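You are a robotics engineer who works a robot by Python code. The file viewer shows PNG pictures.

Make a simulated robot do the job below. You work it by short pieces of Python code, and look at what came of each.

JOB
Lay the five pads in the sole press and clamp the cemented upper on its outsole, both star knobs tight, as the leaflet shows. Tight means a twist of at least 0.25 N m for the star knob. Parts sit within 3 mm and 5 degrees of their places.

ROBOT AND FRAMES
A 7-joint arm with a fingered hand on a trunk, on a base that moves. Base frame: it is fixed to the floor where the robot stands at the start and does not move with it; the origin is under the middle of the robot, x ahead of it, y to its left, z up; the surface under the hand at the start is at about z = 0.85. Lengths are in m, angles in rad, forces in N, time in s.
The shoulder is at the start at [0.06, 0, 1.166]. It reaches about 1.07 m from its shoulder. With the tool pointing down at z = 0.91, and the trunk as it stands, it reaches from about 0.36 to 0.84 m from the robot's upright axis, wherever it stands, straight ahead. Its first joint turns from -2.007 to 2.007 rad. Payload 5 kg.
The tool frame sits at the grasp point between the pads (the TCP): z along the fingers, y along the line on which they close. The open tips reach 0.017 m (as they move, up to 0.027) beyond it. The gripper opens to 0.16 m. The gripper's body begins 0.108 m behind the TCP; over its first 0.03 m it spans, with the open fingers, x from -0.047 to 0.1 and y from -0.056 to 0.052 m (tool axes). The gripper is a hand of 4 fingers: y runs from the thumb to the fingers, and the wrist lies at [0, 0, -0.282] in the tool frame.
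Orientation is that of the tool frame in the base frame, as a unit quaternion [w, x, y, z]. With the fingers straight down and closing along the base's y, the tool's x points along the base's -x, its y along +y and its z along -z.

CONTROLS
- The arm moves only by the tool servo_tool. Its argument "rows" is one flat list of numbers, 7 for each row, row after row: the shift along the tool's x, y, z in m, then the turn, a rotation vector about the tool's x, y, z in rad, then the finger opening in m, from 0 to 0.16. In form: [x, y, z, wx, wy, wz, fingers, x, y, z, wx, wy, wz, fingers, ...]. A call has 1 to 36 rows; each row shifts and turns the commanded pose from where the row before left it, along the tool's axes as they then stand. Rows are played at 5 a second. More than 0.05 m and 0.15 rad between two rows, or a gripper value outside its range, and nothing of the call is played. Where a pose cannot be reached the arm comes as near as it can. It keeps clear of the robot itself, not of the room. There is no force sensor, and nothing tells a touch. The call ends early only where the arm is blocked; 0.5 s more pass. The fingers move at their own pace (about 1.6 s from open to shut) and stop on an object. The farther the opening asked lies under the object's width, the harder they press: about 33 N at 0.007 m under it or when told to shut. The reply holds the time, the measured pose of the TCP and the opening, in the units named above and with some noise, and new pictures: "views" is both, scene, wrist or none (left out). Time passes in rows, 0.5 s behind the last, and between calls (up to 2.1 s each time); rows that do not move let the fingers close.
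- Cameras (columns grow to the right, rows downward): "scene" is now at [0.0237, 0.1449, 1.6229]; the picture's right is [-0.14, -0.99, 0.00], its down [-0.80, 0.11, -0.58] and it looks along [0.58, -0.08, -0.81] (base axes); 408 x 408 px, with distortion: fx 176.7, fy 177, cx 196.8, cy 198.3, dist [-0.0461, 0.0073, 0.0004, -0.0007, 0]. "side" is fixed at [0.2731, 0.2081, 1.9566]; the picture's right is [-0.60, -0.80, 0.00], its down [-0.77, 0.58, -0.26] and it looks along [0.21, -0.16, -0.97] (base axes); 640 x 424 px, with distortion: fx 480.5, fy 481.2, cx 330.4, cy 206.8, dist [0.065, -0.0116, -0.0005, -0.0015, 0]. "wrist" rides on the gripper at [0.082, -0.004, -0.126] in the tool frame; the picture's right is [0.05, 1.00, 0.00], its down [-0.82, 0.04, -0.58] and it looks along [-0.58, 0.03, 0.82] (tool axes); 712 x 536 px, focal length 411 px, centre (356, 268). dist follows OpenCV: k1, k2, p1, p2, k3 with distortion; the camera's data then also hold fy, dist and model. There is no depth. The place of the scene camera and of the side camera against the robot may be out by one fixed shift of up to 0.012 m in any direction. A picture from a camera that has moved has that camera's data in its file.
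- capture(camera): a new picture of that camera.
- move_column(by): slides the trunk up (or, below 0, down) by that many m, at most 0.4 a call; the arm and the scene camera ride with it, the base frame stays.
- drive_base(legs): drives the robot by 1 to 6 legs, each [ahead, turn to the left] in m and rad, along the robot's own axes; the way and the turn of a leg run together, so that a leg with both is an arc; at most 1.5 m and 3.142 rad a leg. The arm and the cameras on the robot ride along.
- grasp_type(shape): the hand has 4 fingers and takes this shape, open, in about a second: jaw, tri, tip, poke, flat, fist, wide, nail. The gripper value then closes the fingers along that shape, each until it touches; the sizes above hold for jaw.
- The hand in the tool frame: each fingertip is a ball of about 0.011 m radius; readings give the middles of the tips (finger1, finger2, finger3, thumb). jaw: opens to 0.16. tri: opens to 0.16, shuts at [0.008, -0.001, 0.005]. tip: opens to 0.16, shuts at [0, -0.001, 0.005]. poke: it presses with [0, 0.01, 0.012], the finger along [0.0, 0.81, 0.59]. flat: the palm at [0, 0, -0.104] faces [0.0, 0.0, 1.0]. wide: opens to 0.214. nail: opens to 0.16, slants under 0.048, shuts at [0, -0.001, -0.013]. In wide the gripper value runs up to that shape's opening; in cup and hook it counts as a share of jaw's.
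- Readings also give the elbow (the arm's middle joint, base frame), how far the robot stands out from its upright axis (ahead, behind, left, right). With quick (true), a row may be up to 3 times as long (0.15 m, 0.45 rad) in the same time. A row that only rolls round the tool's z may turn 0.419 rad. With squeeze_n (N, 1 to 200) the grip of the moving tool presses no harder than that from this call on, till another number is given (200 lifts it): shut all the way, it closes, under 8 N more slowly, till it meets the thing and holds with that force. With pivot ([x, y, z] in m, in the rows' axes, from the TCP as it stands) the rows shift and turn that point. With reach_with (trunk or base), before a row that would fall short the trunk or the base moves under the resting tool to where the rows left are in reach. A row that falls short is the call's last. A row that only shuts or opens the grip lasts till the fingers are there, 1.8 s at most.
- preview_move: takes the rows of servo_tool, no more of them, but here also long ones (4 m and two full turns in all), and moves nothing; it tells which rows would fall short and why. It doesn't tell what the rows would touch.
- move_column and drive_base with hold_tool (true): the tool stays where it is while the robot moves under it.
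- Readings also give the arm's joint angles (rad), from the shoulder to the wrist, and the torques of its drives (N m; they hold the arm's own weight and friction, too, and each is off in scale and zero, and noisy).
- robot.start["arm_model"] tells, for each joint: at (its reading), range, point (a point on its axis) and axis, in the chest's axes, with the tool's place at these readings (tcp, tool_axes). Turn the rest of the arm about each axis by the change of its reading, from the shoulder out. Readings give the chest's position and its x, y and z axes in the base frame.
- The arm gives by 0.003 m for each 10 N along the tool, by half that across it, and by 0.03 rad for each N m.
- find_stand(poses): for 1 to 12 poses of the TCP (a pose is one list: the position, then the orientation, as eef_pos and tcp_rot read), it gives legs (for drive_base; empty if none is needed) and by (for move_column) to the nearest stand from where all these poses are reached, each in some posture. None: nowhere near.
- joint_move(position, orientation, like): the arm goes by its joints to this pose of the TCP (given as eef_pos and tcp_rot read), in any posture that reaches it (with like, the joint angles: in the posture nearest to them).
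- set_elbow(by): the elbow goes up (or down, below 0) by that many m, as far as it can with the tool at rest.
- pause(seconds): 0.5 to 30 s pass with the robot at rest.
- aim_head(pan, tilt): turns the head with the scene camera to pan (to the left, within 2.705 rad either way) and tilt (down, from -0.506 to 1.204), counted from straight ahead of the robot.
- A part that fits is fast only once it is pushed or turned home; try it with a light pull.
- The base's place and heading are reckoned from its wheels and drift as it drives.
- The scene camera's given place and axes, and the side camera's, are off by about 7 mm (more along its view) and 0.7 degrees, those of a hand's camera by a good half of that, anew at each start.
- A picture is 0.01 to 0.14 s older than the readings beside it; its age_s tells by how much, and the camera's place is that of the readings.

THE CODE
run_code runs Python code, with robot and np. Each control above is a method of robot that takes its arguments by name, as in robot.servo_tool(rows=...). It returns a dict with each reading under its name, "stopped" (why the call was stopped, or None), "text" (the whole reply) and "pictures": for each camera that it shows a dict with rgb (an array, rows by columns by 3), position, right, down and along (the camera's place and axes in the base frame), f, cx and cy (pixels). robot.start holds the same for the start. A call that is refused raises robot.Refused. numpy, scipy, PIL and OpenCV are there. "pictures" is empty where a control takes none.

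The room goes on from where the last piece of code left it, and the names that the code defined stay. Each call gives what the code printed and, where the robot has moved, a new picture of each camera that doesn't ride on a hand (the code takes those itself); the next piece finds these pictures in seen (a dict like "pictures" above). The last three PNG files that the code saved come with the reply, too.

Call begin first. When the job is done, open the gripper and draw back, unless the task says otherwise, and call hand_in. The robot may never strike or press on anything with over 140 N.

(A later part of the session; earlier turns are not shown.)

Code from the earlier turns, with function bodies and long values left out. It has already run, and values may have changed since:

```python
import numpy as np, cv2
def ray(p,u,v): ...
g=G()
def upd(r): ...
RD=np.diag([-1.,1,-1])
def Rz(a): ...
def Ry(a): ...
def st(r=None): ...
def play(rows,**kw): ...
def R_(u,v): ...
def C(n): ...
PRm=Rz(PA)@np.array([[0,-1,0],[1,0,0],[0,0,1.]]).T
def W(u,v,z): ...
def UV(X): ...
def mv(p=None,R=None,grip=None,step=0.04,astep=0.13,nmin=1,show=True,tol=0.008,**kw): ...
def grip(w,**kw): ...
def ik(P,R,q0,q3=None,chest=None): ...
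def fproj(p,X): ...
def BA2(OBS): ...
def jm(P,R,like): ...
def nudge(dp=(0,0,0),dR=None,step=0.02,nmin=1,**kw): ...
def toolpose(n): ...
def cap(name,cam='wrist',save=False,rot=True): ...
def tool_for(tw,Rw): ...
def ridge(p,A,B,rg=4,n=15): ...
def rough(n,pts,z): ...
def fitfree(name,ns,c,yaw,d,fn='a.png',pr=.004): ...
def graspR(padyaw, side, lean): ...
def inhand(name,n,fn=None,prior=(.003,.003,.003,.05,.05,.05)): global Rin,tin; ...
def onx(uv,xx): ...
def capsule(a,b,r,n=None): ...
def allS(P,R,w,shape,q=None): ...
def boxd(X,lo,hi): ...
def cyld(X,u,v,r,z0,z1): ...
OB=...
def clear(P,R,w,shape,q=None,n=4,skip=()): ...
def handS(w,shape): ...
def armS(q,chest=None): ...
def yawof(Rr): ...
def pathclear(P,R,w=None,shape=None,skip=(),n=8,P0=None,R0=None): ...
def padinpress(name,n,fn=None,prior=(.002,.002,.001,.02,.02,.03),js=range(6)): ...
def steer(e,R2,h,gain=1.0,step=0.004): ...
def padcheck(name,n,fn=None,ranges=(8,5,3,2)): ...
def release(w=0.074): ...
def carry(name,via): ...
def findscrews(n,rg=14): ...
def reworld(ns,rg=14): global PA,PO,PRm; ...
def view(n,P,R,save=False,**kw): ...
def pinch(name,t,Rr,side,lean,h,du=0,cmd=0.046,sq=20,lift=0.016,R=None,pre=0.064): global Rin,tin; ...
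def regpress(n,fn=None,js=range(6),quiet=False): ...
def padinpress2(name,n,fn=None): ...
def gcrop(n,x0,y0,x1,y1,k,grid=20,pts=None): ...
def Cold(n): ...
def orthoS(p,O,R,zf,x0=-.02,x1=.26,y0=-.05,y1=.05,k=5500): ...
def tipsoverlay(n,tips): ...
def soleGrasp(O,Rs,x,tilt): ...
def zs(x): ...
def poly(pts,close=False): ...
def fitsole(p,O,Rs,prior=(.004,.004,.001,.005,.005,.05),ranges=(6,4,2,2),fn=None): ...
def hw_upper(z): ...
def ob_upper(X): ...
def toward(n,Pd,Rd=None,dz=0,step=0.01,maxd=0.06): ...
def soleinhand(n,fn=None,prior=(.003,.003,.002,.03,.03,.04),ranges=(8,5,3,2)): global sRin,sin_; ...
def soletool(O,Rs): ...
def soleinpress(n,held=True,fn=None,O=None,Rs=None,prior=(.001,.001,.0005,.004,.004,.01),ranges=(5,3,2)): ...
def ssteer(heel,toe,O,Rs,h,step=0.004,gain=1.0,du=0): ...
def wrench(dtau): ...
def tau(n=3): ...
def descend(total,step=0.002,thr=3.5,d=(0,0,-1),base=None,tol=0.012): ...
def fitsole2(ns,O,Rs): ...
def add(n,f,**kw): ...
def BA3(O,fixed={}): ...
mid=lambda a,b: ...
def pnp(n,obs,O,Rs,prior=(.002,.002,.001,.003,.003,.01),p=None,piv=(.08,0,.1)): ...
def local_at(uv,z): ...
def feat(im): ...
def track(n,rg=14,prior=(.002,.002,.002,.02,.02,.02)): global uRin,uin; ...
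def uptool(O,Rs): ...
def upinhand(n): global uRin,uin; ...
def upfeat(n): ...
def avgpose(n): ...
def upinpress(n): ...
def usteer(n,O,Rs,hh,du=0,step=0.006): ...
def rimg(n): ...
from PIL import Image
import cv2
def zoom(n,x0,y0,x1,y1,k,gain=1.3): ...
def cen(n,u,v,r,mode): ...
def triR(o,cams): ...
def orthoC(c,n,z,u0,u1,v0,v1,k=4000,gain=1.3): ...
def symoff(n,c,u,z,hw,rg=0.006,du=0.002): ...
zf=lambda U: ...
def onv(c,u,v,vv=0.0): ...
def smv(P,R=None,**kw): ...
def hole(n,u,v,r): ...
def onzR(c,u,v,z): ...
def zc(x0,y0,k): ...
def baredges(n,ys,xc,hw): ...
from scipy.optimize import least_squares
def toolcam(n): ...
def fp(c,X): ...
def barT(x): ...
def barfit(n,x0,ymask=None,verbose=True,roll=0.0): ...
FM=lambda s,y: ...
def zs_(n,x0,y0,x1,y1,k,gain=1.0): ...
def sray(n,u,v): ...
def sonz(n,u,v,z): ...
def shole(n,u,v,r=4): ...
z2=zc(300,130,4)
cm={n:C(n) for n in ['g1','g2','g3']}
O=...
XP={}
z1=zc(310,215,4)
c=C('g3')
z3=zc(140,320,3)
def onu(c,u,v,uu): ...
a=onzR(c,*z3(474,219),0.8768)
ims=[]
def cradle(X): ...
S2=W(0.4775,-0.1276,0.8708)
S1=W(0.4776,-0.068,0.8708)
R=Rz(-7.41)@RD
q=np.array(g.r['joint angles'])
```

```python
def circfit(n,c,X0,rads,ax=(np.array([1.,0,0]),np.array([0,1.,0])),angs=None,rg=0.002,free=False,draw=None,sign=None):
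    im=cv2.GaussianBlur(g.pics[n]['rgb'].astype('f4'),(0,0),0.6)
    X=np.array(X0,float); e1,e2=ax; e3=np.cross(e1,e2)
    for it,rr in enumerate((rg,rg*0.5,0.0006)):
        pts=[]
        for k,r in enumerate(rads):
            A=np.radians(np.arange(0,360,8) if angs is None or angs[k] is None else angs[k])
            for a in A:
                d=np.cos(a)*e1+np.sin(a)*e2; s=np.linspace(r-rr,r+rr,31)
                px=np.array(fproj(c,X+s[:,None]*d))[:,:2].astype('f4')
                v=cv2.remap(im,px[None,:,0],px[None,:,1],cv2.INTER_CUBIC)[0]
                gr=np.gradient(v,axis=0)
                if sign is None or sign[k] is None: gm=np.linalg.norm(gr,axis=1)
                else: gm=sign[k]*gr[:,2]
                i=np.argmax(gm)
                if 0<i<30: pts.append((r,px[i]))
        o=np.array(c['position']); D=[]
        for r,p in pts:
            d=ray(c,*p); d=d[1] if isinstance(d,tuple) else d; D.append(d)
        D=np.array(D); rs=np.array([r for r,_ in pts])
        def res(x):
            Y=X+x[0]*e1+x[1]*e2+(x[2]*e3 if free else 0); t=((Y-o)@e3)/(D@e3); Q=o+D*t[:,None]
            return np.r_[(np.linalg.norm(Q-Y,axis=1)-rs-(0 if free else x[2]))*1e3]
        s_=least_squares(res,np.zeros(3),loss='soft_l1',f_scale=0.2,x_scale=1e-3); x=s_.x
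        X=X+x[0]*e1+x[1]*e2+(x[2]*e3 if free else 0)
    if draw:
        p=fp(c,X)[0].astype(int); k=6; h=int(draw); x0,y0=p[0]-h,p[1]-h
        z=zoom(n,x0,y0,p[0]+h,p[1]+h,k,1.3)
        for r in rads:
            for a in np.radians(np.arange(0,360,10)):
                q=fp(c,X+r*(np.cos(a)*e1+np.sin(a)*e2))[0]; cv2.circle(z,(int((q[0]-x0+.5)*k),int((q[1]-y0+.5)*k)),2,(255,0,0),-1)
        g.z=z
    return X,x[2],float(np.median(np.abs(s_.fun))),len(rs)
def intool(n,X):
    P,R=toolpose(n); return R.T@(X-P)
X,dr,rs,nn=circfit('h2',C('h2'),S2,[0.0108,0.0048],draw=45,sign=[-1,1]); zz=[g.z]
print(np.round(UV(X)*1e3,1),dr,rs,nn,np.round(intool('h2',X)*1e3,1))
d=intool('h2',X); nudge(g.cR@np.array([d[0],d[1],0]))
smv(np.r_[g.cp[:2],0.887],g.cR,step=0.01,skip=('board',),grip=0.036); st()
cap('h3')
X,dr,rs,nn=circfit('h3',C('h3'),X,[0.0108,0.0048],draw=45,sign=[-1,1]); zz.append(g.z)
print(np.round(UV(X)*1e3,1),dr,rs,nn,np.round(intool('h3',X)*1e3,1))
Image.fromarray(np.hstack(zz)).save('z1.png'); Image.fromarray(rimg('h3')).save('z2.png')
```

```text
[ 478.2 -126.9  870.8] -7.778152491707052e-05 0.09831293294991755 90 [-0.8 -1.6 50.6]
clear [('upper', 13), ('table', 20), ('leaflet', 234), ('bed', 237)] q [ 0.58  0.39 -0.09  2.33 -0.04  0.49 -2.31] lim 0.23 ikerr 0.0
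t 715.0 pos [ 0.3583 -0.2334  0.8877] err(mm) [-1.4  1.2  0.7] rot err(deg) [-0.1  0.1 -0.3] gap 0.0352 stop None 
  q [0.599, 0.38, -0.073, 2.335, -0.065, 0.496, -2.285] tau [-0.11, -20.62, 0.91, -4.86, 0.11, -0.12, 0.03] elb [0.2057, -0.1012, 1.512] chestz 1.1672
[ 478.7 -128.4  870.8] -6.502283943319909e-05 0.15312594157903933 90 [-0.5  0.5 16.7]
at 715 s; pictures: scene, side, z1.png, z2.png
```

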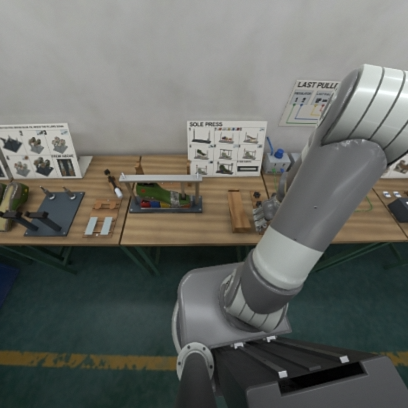

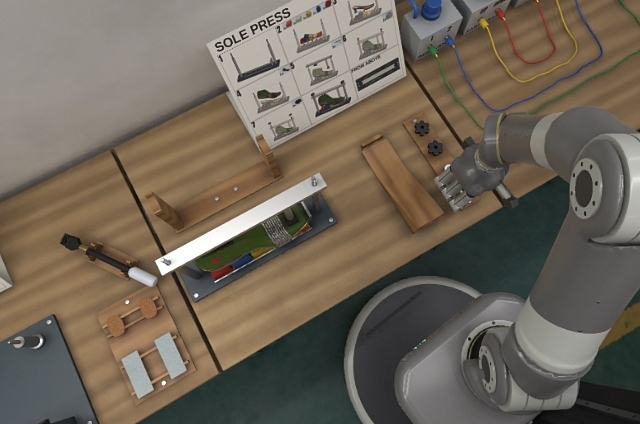

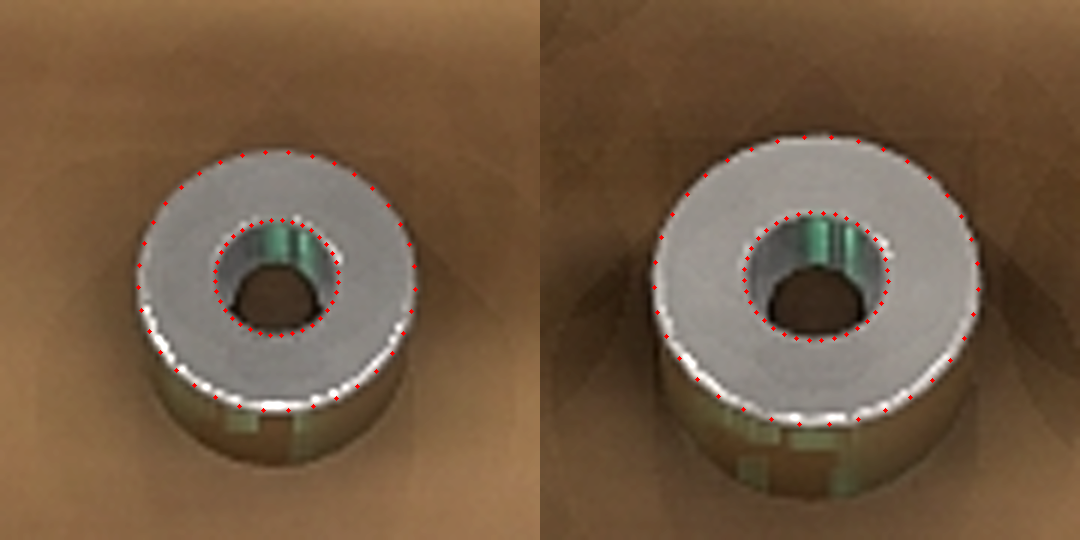

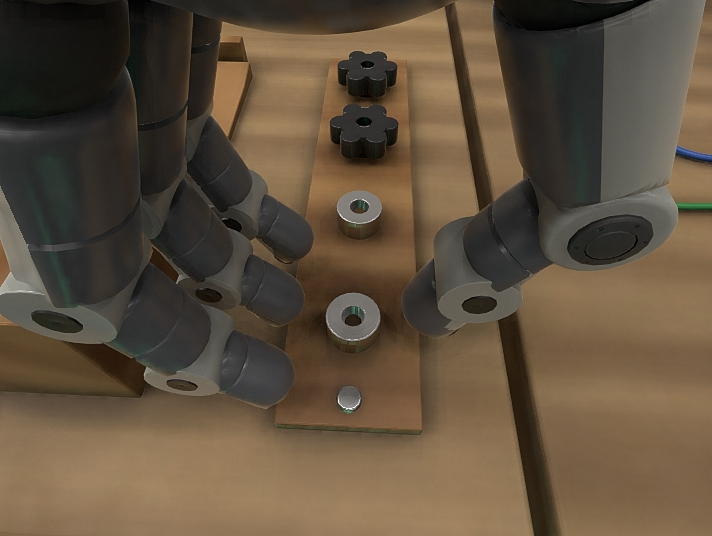

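```python
def gdown(total,step=0.001,thr=3.0,show=True,tb=None):
    tb=tau(3) if tb is None else tb
    for i in range(int(round(total/step))):
        nudge([0,0,-step])
        dt=tau(2)-tb; w=wrench(dt)
        if show: print(i,np.round(g.cp[2]*1e3,1),np.round(g.r['eef_pos'][2]*1e3,1),np.round(dt,2),np.round(w[:3],1))
        if w[2]>thr: return True
    return False
nudge(g.cR@np.array([-0.0004,0.0003,0]))
grip(0.030)
smv(np.r_[g.cp[:2],0.879],g.cR,step=0.004,skip=('board',))
print(gdown(0.007,0.001,2.5))
print(g.r['fingertips'])
cap('h4',save=True)
X,dr,rs,nn=circfit('h4',C('h4'),X,[0.0108,0.0048],draw=45,sign=[-1,1])
print(np.round(UV(X)*1e3,1),dr,rs,nn,np.round(intool('h4',X)*1e3,1))
```

```text
gap 0.029 [[0.0304, 0.0248, 0.006], [0.0, 0.0248, 0.0056], [-0.03, 0.0253, 0.006], [0.0003, -0.0252, 0.0037]]
clear [('table', 12), ('upper', 13), ('leaflet', 230), ('bed', 235)] q [ 0.6   0.41 -0.07  2.33 -0.04  0.47 -2.29] lim 0.24 ikerr 0.0
0 878.0 879.1 [0.15 0.16 0.24 0.07 0.05 0.   0.02] [-0.2 -0.1  0.5]
1 877.0 877.5 [-0.02  0.06  0.27 -0.15  0.04 -0.02  0.  ] [-0.6 -0.1  0.3]
2 876.0 876.6 [ 0.04  0.33  0.08  0.05 -0.06  0.12  0.  ] [-0.3  0.1  0.3]
3 875.0 876.4 [ 0.11  1.52  0.37  0.13  0.02 -0.02 -0.03] [-1.3  0.7  3.9]
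True
[[0.0296, 0.025, 0.0063], [0.0, 0.0248, 0.0056], [-0.03, 0.0253, 0.006], [-0.0006, -0.0282, 0.0045]]
[ 478.5 -128.4  870.8] -3.515024713342596e-05 0.14431142395637633 89 [0.6 0.5 6. ]
at 721 s; pictures: scene, side, h4.png
```

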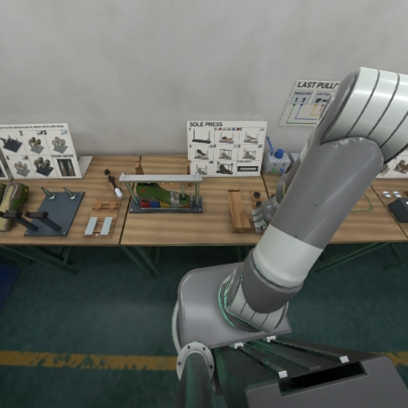

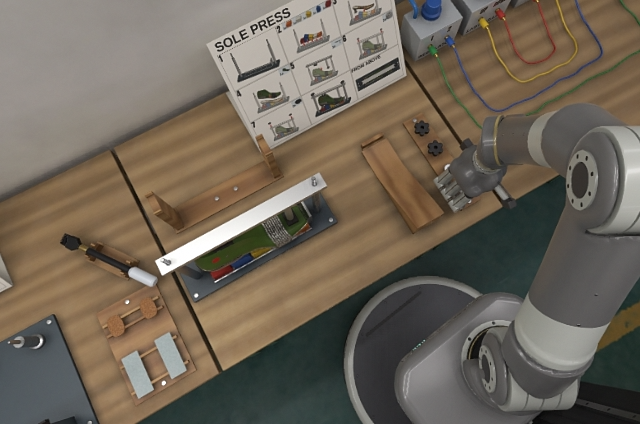

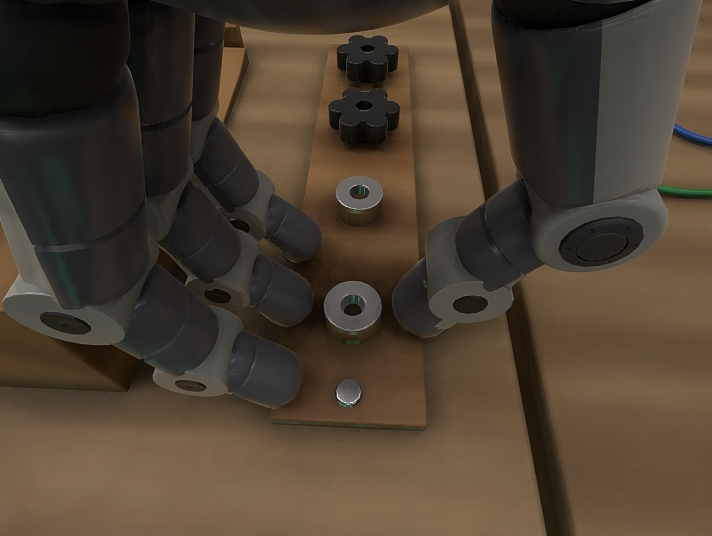

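```python
nudge([0,0,0.0008])
play([[0,0,0,0,0,0,0.024]]*2+[[0,0,0,0,0,0,0.018]]*2+[[0,0,0,0,0,0,0.012]]*3,squeeze_n=12); g.grip=0.012
st(); print(g.r['fingertips'])
cap('h5')
X,dr,rs,nn=circfit('h5',C('h5'),X,[0.0108,0.0048],draw=55,sign=[-1,1]); zz=[g.z]
print(np.round(UV(X)*1e3,1),dr,rs,nn,np.round(intool('h5',X)*1e3,1)); XT=intool('h5',X)
nudge([0,0,0.016],step=0.004); st(); print(g.r['fingertips'])
cap('h6',save=True)
Xt,dr,rs,nn=circfit('h6',toolcam('h6'),XT,[0.0108,0.0048],draw=55,sign=[-1,1]); zz.append(g.z)
print(np.round(Xt*1e3,1),dr,rs)
Image.fromarray(np.hstack(zz)).save('z1.png')
```

```text
t 723.4 pos [ 0.3597 -0.2351  0.8765] err(mm) [-0.5 -0.7  0.7] rot err(deg) [-0.1  0.  -0.3] gap 0.0167 stop None 
  q [0.602, 0.41, -0.068, 2.33, -0.056, 0.466, -2.278] tau [-1.14, -19.35, 1.71, -3.16, 0.21, 0.57, 0.09] elb [0.2195, -0.1096, 1.5046] chestz 1.1672
[[0.0296, 0.0139, 0.0053], [0.0004, 0.0206, 0.0056], [-0.0301, 0.0153, 0.005], [0.0003, -0.0182, 0.0032]]
[ 476.4 -127.7  870.8] -9.815763135998564e-05 0.11990682928412219 86 [0.9 2.8 7.2]
t 725.3 pos [ 0.3599 -0.2325  0.8923] err(mm) [-0.3  1.9  0.5] rot err(deg) [-0.1  0.1 -0.3] gap 0.0126 stop None 
  q [0.597, 0.368, -0.072, 2.332, -0.075, 0.513, -2.281] tau [-0.64, -19.86, 0.57, -5.31, -0.06, 0.03, 0.09] elb [0.2062, -0.1003, 1.5135] chestz 1.1672
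[[0.0295, 0.0176, 0.0059], [-0.0001, 0.0163, 0.0062], [-0.0297, 0.0172, 0.0065], [0.0, -0.017, 0.0049]]
[0.7 2.6 7.2] -7.13316827234199e-05 0.22392341519570205
at 725 s; pictures: scene, side, h6.png, z1.png
```

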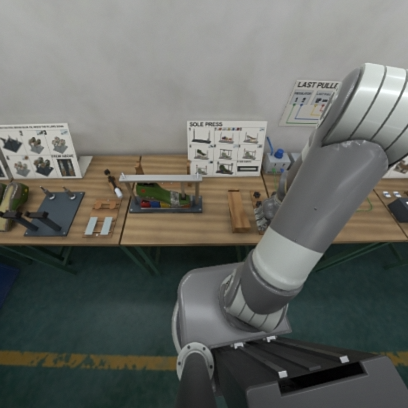

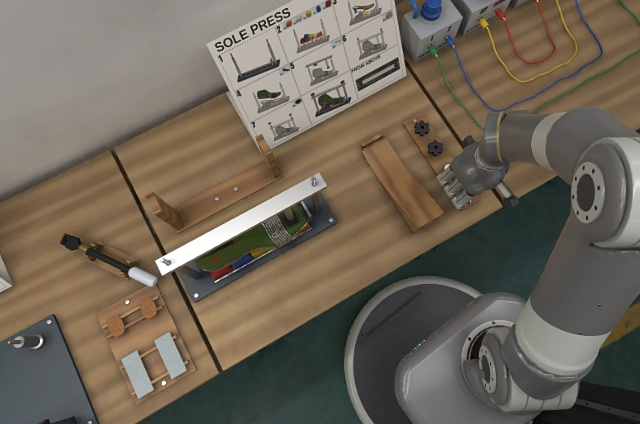

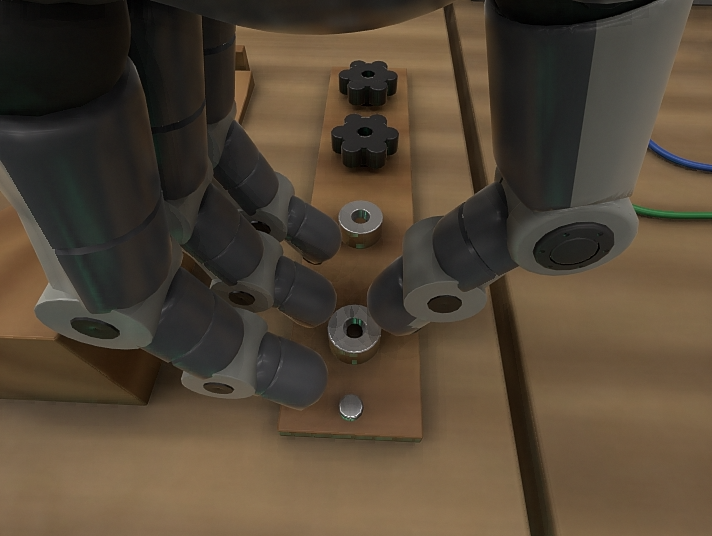

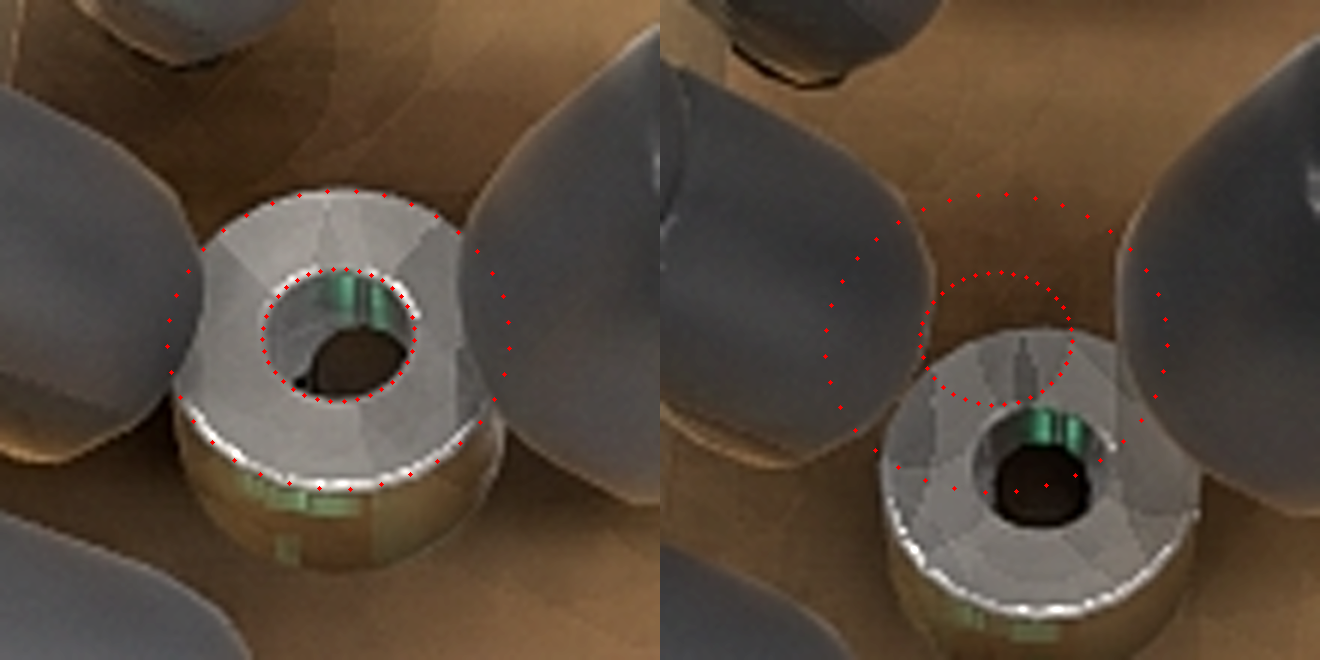

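```python
grip(0.030,squeeze_n=200)
nudge(g.cR@np.array([0,-0.002,0]))
smv(np.r_[g.cp[:2],0.879],g.cR,step=0.004,skip=('board',))
cap('i0'); tb=tau(3)
ft0=np.mean([upd(robot.pause(seconds=0.5)) and 0 or g.r['fingertips'] for _ in range(3)],0)
ims=[zoom('i0',230,200,490,420,3,1.8)]
for z in (0.8755,0.8735,0.8715):
    mv(np.r_[g.cp[:2],z],g.cR,step=0.001,show=False)
    dt=tau(2)-tb; cap('i1')
    X,dr,rs,nn=circfit('i1',C('i1'),W(0.478,-0.128,0.8708),[0.0108,0.0048],sign=[-1,1])
    print(z,np.round(wrench(dt),2),np.round(intool('i1',X)*1e3,1),np.round(np.array(g.r['fingertips'])*1e3,1).tolist())
    a=cv2.cvtColor(rimg('i0'),cv2.COLOR_RGB2GRAY).astype('f4'); b=cv2.cvtColor(rimg('i1'),cv2.COLOR_RGB2GRAY).astype('f4')
    sh=[]
    for (u,v) in [(190,385),(218,296),(240,226),(468,305)]:
        tpl=a[v-16:v+17,u-20:u+21]; m=cv2.matchTemplate(b[v-28:v+29,u-32:u+33],tpl,cv2.TM_CCOEFF_NORMED); m=cv2.resize(m,None,fx=8,fy=8,interpolation=cv2.INTER_CUBIC); j=np.unravel_index(np.argmax(m),m.shape)
        sh.append((round((j[1]+.5)/8-.5-12,1),round((j[0]+.5)/8-.5-12,1)))
    print('   tip shifts px',sh)
print(np.round(ft0*1e3,1).tolist())
ims.append(zoom('i1',230,200,490,420,3,1.8))
Image.fromarray(np.hstack(ims)).save('z1.png')
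```

```text
gap 0.0311 [[0.0299, 0.0266, 0.0061], [0.0, 0.0261, 0.0058], [-0.0299, 0.0253, 0.006], [0.0, -0.0284, 0.0035]]
clear [('table', 12), ('upper', 15), ('leaflet', 230), ('bed', 237)] q [ 0.6   0.41 -0.07  2.33 -0.05  0.47 -2.3 ] lim 0.24 ikerr 0.0
0.8755 [ 0.13 -0.14  0.65  0.    0.07 -0.  ] [1.8 1.7 7.1] [[29.9, 26.6, 6.1], [0.0, 26.1, 5.8], [-29.9, 25.3, 6.0], [0.0, -28.4, 3.5]]
   tip shifts px [(np.float64(-0.1), np.float64(-0.1)), (np.float64(0.1), np.float64(0.1)), (np.float64(0.1), np.float64(0.1)), (np.float64(-0.1), np.float64(0.1))]
0.8735 [-1.4   1.89  6.65 -0.39 -0.22 -0.02] [2.1 1.2 5.7] [[29.6, 24.9, 6.2], [0.0, 26.1, 5.8], [-29.9, 25.3, 6.0], [0.0, -28.4, 3.5]]
   tip shifts px [(np.float64(0.4), np.float64(-0.1)), (np.float64(0.2), np.float64(-0.1)), (np.float64(0.2), np.float64(-0.1)), (np.float64(-0.1), np.float64(-0.1))]
0.8715 [-2.31  2.32 13.13 -0.1  -0.48 -0.01] [2.6 1.5 5.1] [[30.2, 25.0, 5.2], [0.0, 26.1, 5.8], [-29.9, 25.3, 6.0], [0.0, -28.4, 3.5]]
   tip shifts px [(np.float64(0.8), np.float64(0.1)), (np.float64(0.8), np.float64(0.2)), (np.float64(0.6), np.float64(0.2)), (np.float64(-0.1), np.float64(-0.1))]
[[29.9, 26.6, 6.1], [0.0, 26.1, 5.8], [-29.9, 25.3, 6.0], [0.0, -28.4, 3.5]]
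at 733 s; pictures: scene, side, z1.png
```

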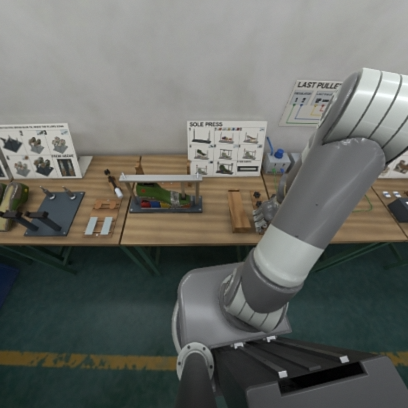

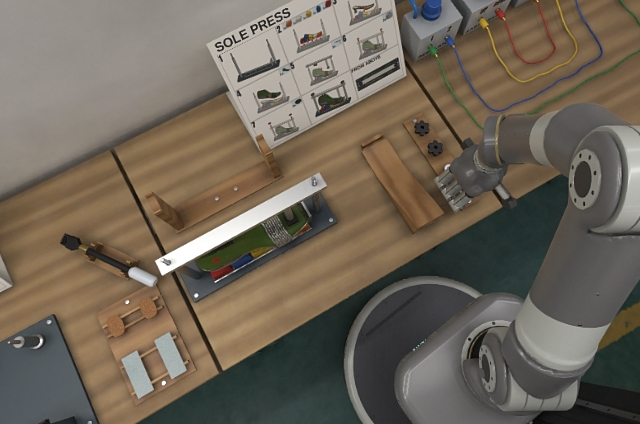

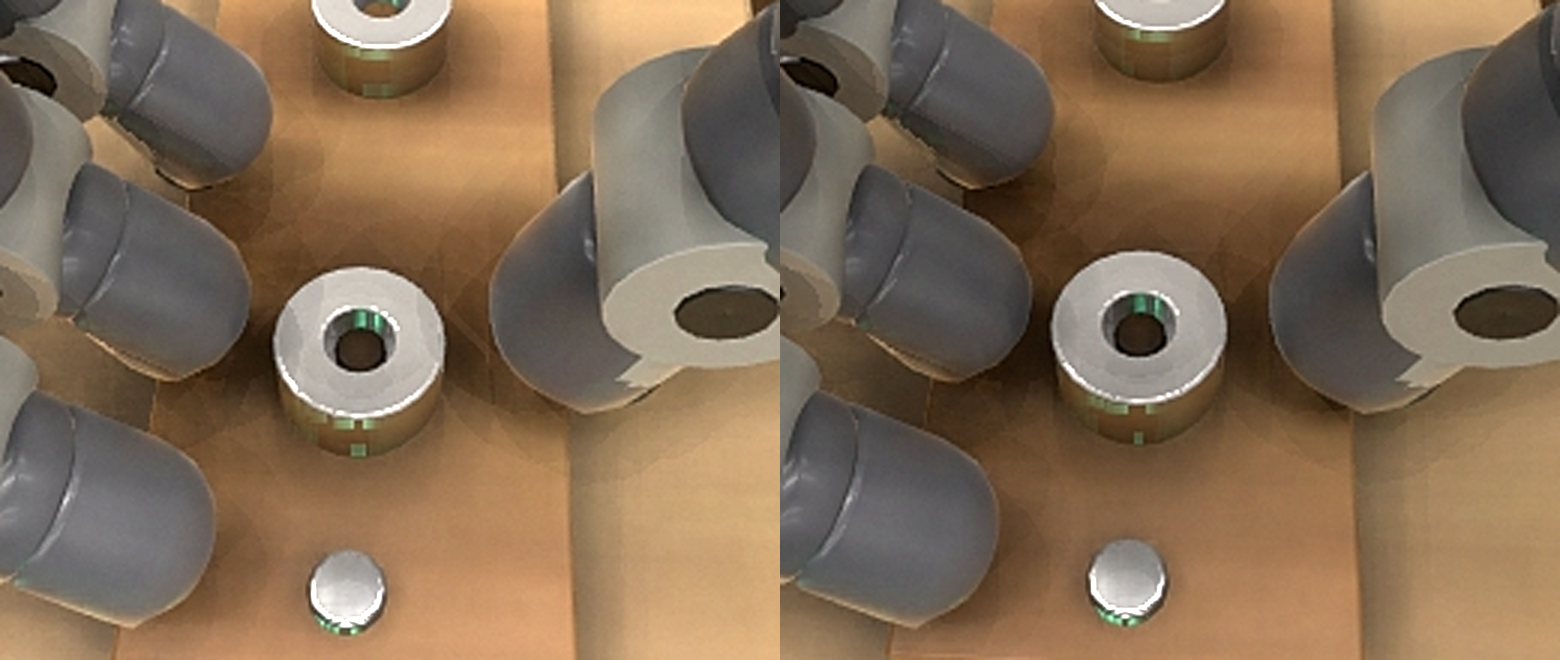

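```python
nudge([0,0,0.02],step=0.005)
smv(S2+[0.02,0,0.11],g.cR,step=0.03)
def turn_to(yaw0,yaw1,P=None,da=20):
    n=int(np.ceil(abs(yaw1-yaw0)/da)); a=np.radians(yaw1-yaw0)/n
    rows=[[0,0,0,0,0,-a,g.grip]]*n
    play(rows)
    g.cR=Rz(yaw1)@RD
print(g.cp,np.round(g.cR,3))
import io,contextlib
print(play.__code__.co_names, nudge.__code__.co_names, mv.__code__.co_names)
smv(S2+[0.02,0,0.11],Rz(-120)@RD,astep=0.14)
smv(S2+[0.0,0,0.11],Rz(-232.41)@RD,astep=0.14); st()
upd(robot.grasp_type(shape='nail')); g.grip=0.16
grip(0.034)
cap('i2',save=True)
```

```text
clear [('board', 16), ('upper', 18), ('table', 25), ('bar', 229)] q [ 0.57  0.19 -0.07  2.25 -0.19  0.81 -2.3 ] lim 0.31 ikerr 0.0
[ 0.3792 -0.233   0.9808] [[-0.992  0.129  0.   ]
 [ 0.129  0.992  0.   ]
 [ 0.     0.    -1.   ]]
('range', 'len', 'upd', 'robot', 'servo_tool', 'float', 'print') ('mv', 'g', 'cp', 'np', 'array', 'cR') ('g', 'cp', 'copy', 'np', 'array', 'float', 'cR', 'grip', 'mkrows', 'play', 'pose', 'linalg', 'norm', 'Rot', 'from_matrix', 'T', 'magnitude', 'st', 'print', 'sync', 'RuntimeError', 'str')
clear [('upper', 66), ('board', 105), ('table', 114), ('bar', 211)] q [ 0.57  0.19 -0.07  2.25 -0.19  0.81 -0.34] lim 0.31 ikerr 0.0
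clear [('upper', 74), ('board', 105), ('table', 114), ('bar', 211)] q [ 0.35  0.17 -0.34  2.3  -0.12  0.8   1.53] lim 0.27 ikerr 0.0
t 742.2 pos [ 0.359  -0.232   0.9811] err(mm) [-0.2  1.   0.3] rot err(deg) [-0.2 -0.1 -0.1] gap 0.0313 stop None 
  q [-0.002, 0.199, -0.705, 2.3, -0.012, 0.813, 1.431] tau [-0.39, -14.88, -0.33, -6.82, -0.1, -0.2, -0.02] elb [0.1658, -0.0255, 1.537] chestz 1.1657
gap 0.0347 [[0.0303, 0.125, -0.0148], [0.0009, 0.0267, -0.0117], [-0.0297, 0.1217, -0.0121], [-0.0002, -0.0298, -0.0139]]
at 746 s; pictures: scene, side, i2.png
```

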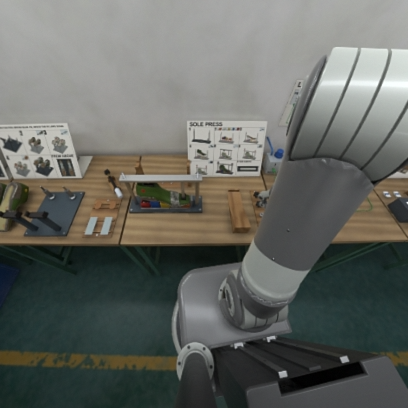

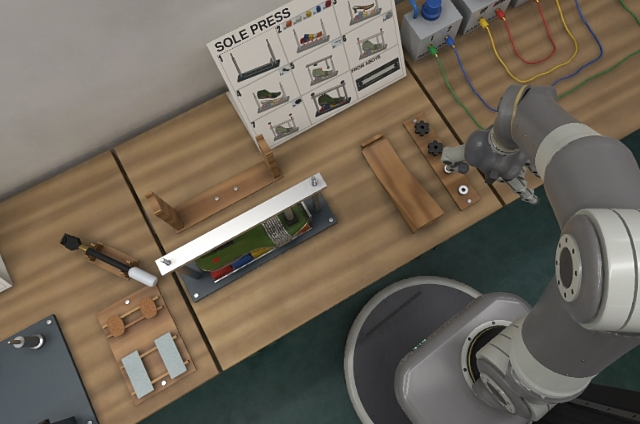

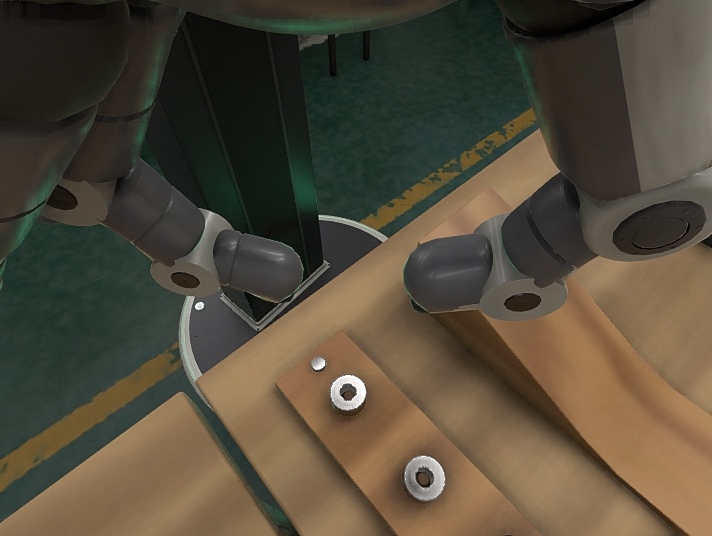

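```python
def center_on(name,X,rads,sign,want=(0,0),draw=55,rg=0.002,angs=None):
    cap(name)
    X,dr,rs,nn=circfit(name,C(name),X,rads,draw=draw,sign=sign,rg=rg,angs=angs)
    d=intool(name,X)
    print(name,np.round(UV(X)*1e3,1),'dr %.2f rs %.2f'%(dr*1e3,rs),nn,'in tool',np.round(d*1e3,1))
    return X,d
mv(S2+[0,0,0.02],g.cR,step=0.02,show=False)
X,d=center_on('i3',W(0.478,-0.128,0.8708),[0.0108,0.0048],[-1,1],rg=0.003); zz=[g.z]
nudge(g.cR@np.array([d[0],d[1]-0.001,0]))
mv(np.r_[g.cp[:2],0.871],g.cR,step=0.005,show=False); st()
X,d=center_on('i4',X,[0.0108,0.0048],[-1,1]); zz.append(g.z)
Image.fromarray(np.hstack(zz)).save('z1.png'); Image.fromarray(rimg('i4')).save('z2.png')
```

```text
i3 [ 478.5 -130.   870.8] dr -0.12 rs 0.16 81 in tool [-1.   3.3 21. ]
t 749.5 pos [ 0.3564 -0.233   0.8713] err(mm) [-0.3  0.6  0.3] rot err(deg) [-0.1  0.1  0.2] gap 0.0346 stop None 
  q [0.209, 0.466, -0.496, 2.342, 0.398, 0.504, 1.211] tau [0.32, -19.08, -1.39, -4.29, 0.02, -0.19, 0.0] elb [0.2564, -0.0637, 1.4959] chestz 1.1657
i4 [ 479.3 -128.3  870.8] dr -0.17 rs 0.14 89 in tool [1.5 1.3 0.6]
at 749 s; pictures: scene, side, z1.png, z2.png
```

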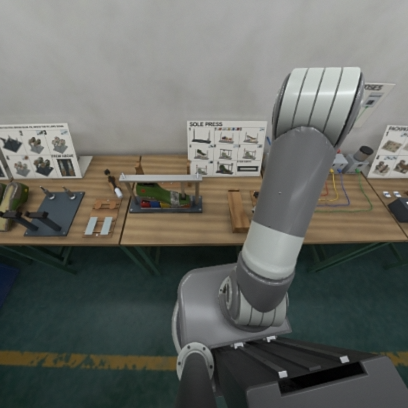

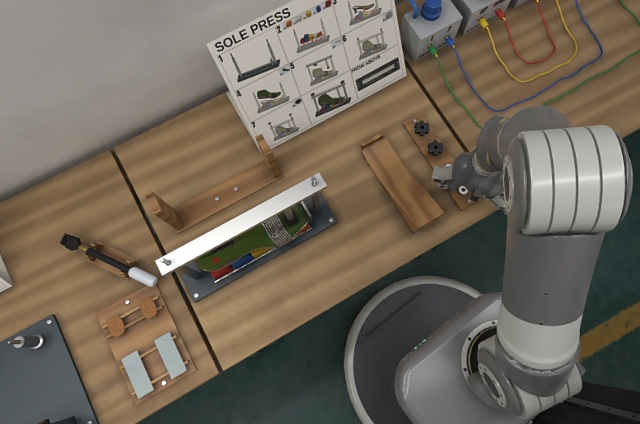

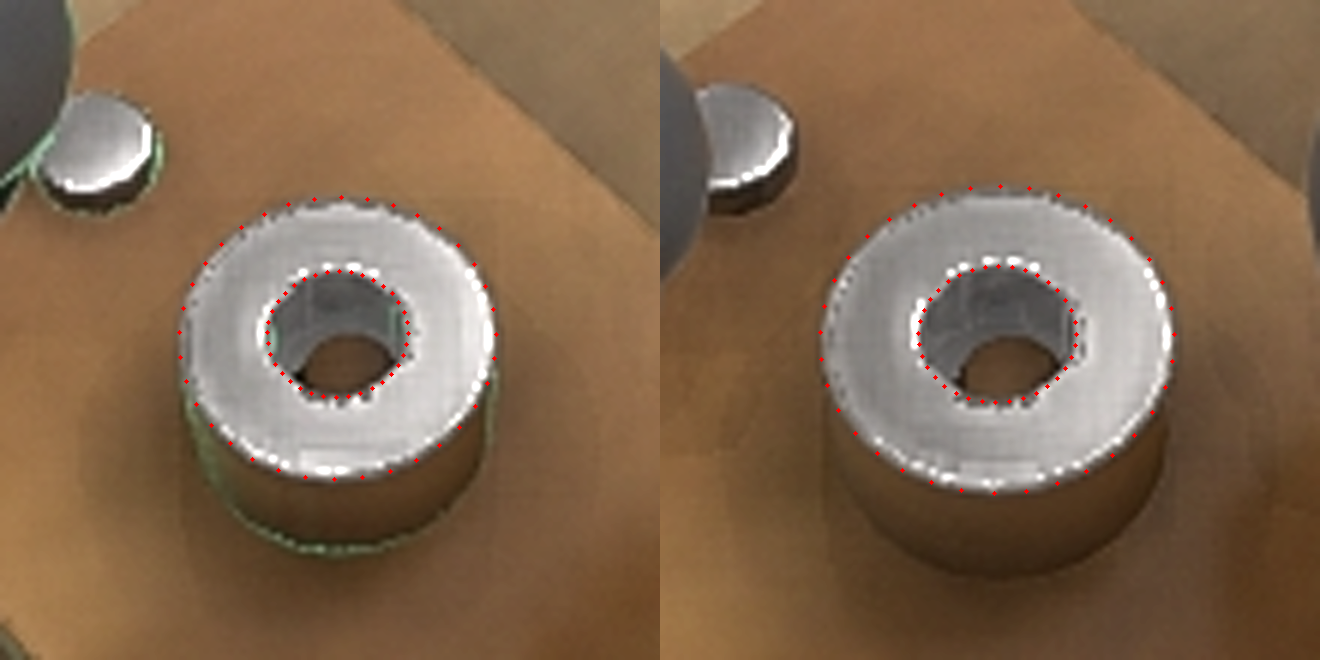

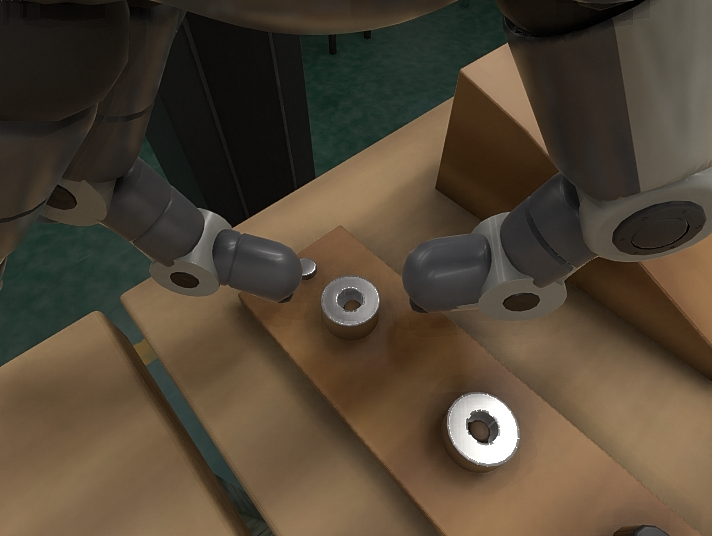

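```python
nudge(g.cR@np.array([0.0008,0.0003,0]))
mv(np.r_[g.cp[:2],0.864],g.cR,step=0.003,show=False)
print(gdown(0.009,0.001,2.5))
X,d=center_on('i5',X,[0.0108,0.0048],[-1,1])
print(g.r['fingertips'])
Image.fromarray(zoom('i5',200,200,520,360,4,1.6)).save('z2.png')
```

```text
0 863.0 863.9 [-0.19  0.45 -0.1   0.03 -0.05  0.05  0.01] [-0.3  0.2  0.5]
1 862.0 863.2 [ 0.03 -0.05 -0.08  0.12  0.01  0.    0.02] [ 0.3 -0.1 -0.2]
2 861.0 859.9 [ 0.1  -0.1   0.07 -0.05  0.02  0.01 -0.01] [-0.   0.  -0.1]
3 860.0 861.9 [-0.14 -0.18 -0.31  0.24 -0.05  0.04  0.03] [ 0.7 -0.4 -1.2]
4 859.0 859.4 [-0.19 -0.18 -0.28  0.18 -0.07  0.08  0.03] [ 0.5 -0.4 -1.5]
5 858.0 858.9 [-0.01 -0.21 -0.04 -0.01  0.01  0.01  0.02] [ 0.1 -0.2 -0.6]
6 857.0 857.5 [ 0.05 -0.3   0.    0.05  0.01 -0.    0.01] [ 0.3 -0.3 -0.7]
7 856.0 858.3 [-0.01 -0.06 -0.25  0.28 -0.09  0.02  0.02] [ 0.7 -0.3 -0.9]
8 855.0 858.1 [ 0.35  0.95  0.16  0.56 -0.01 -0.06  0.02] [0.4 0.2 3. ]
True
i5 [ 480.5 -129.8  870.8] dr -0.13 rs 0.12 90 in tool [  0.4   1.8 -14.5]
[[0.0303, 0.125, -0.0148], [0.0007, 0.0274, -0.0129], [-0.0297, 0.1217, -0.0121], [-0.0002, -0.0298, -0.0139]]
at 759 s; pictures: scene, side, z2.png
```

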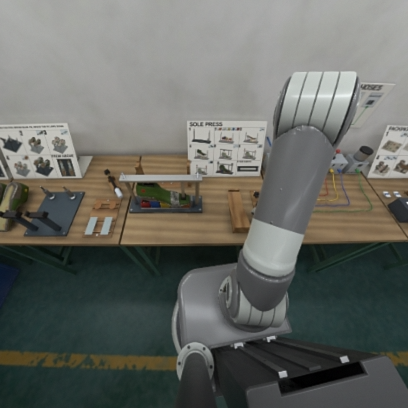

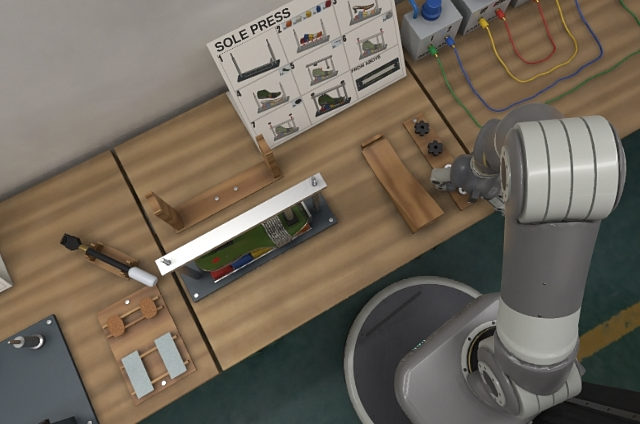

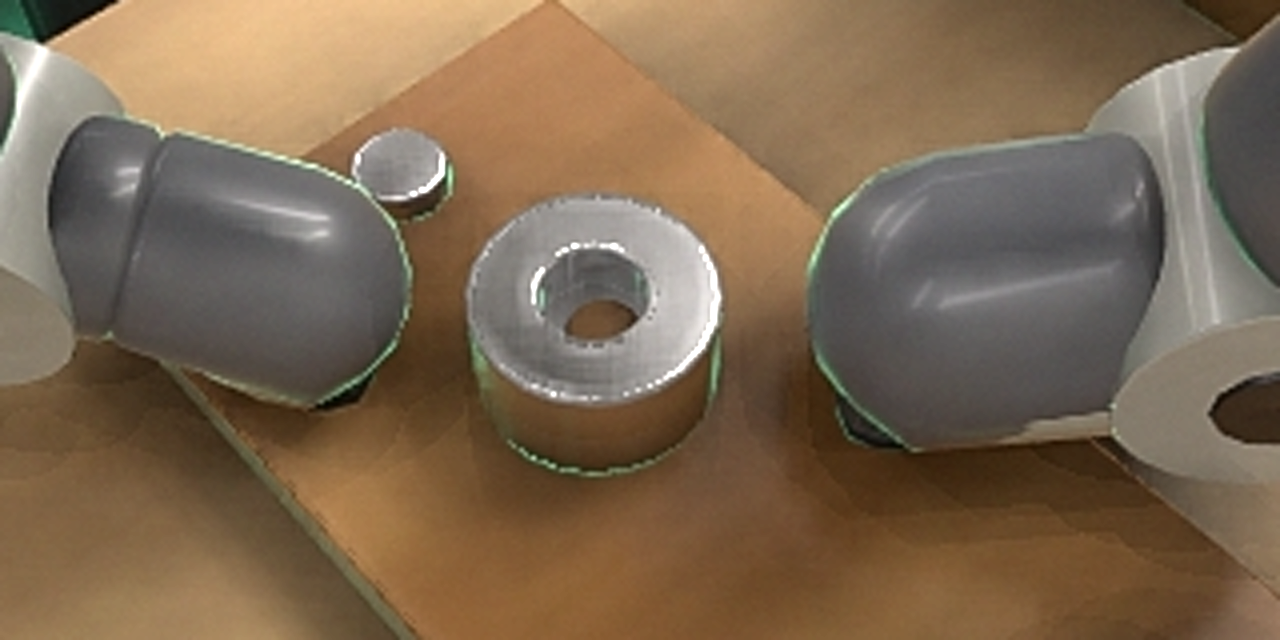

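```python
nudge([0,0,0.0005])
play([[0,0,0,0,0,0,0.008]]*4,squeeze_n=8); g.grip=0.008
st(); print(g.r['fingertips'])
X,d=center_on('i6',X,[0.0108,0.0048],[-1,1])
ims=[zoom('i6',250,215,460,345,4,1.6)]
nudge([0,0,0.005],step=0.0025); upd(robot.pause(seconds=1.0)); st(); print(g.r['fingertips'])
cap('i7'); Xt,dr,rs,nn=circfit('i7',toolcam('i7'),d,[0.0108,0.0048],sign=[-1,1]); print(np.round(Xt*1e3,1),dr,rs)
ims.append(zoom('i7',250,215,460,345,4,1.6))
Image.fromarray(np.hstack(ims)).save('z1.png')
```

```text
t 760.3 pos [ 0.3573 -0.2334  0.8563] err(mm) [0.3 1.  0.8] rot err(deg) [0.  0.  0.2] gap 0.0176 stop None 
  q [0.251, 0.506, -0.452, 2.337, 0.454, 0.463, 1.182] tau [-1.23, -20.7, -0.9, -4.26, 0.08, 0.14, 0.08] elb [0.2685, -0.0691, 1.4844] chestz 1.1657
[[0.03, 0.1121, -0.005], [0.0002, 0.0166, -0.0122], [-0.0299, 0.1099, -0.003], [-0.0002, -0.0231, -0.0146]]
i6 [ 480.5 -129.8  870.8] dr 0.01 rs 0.33 67 in tool [  1.3   3.1 -15.9]
t 762.0 pos [ 0.3571 -0.2342  0.8607] err(mm) [0.1 0.2 0.2] rot err(deg) [-0.2  0.1  0.2] gap 0.0175 stop None 
  q [0.23, 0.496, -0.469, 2.337, 0.435, 0.476, 1.197] tau [-0.85, -20.44, -0.64, -4.18, 0.15, 0.14, 0.02] elb [0.2676, -0.0648, 1.487] chestz 1.1657
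[[0.0297, 0.1013, 0.0027], [0.0002, 0.0166, -0.0122], [-0.0293, 0.1031, 0.0023], [-0.0002, -0.0231, -0.0146]]
[  1.5   3.1 -15.9] 1.2185684837102828e-05 0.26424438448041915
at 762 s; pictures: scene, side, z1.png
```

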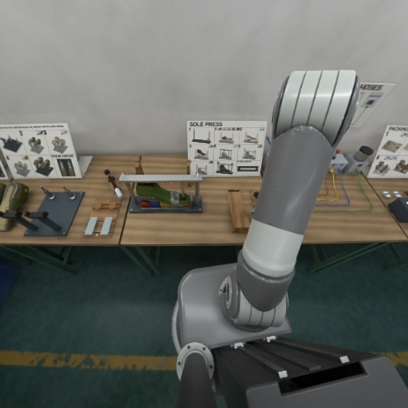

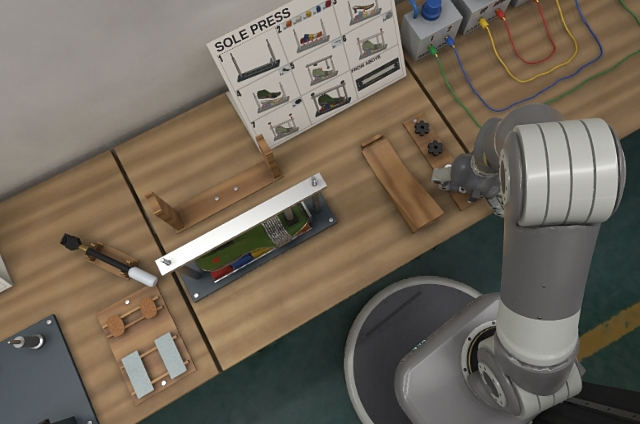

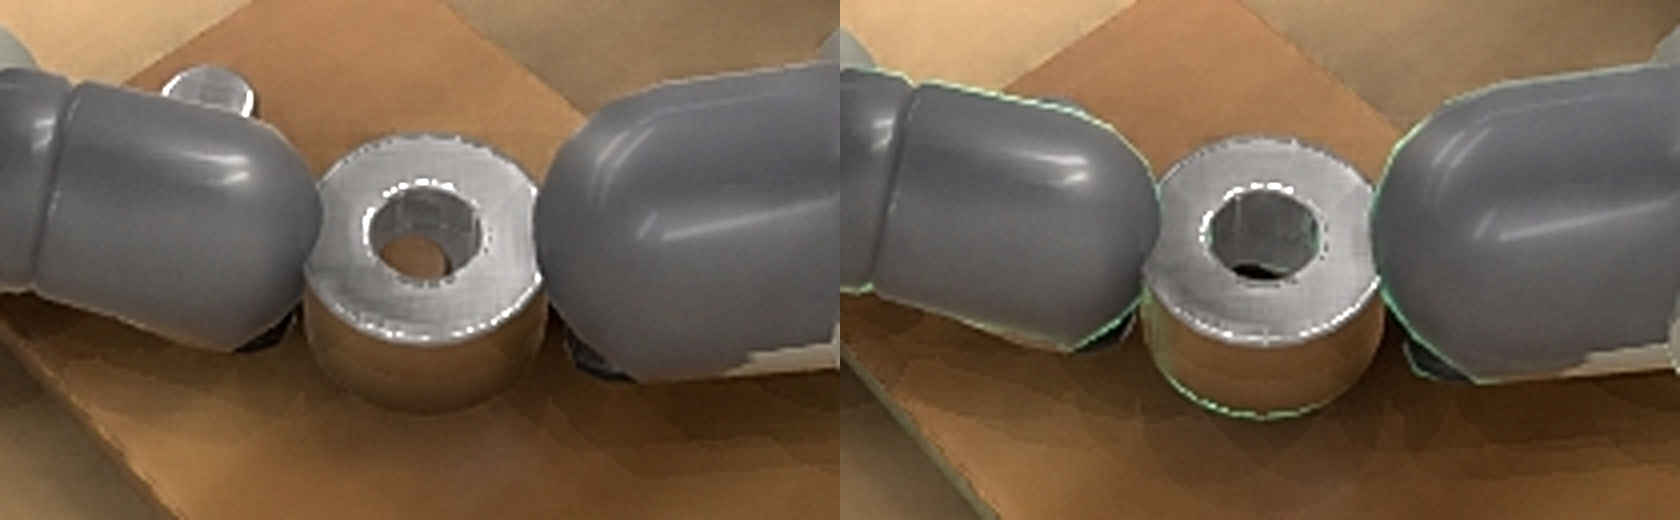

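```python
nudge([0,0,0.015],step=0.005)
def spin(n,X0):
    cap(n); Xt,dr,rs,nn=circfit(n,toolcam(n),X0,[0.0108,0.0048],sign=[-1,1],angs=[np.r_[-40:41:5,140:221:5],None],draw=55); print(n,np.round(Xt*1e3,2),'dr %.2f rs %.2f'%(dr*1e3,rs)); return Xt
Xt=spin('i8',Xt); zz=[g.z]
upd(robot.pause(seconds=3.0)); print(g.r['fingertips'],g.r['finger_gap'])
Xt=spin('i9',Xt); zz.append(g.z)
Image.fromarray(np.hstack(zz)).save('z1.png'); Image.fromarray(rimg('i9')).save('z2.png')
```

```text
i8 [  1.35   2.86 -15.93] dr 0.08 rs 0.22
[[0.0295, 0.0999, 0.0031], [0.0002, 0.0166, -0.0122], [-0.0293, 0.1031, 0.0023], [-0.0002, -0.0231, -0.0146]] 0.0175
i9 [  1.3    2.65 -15.93] dr 0.07 rs 0.25
at 766 s; pictures: scene, side, z1.png, z2.png
```

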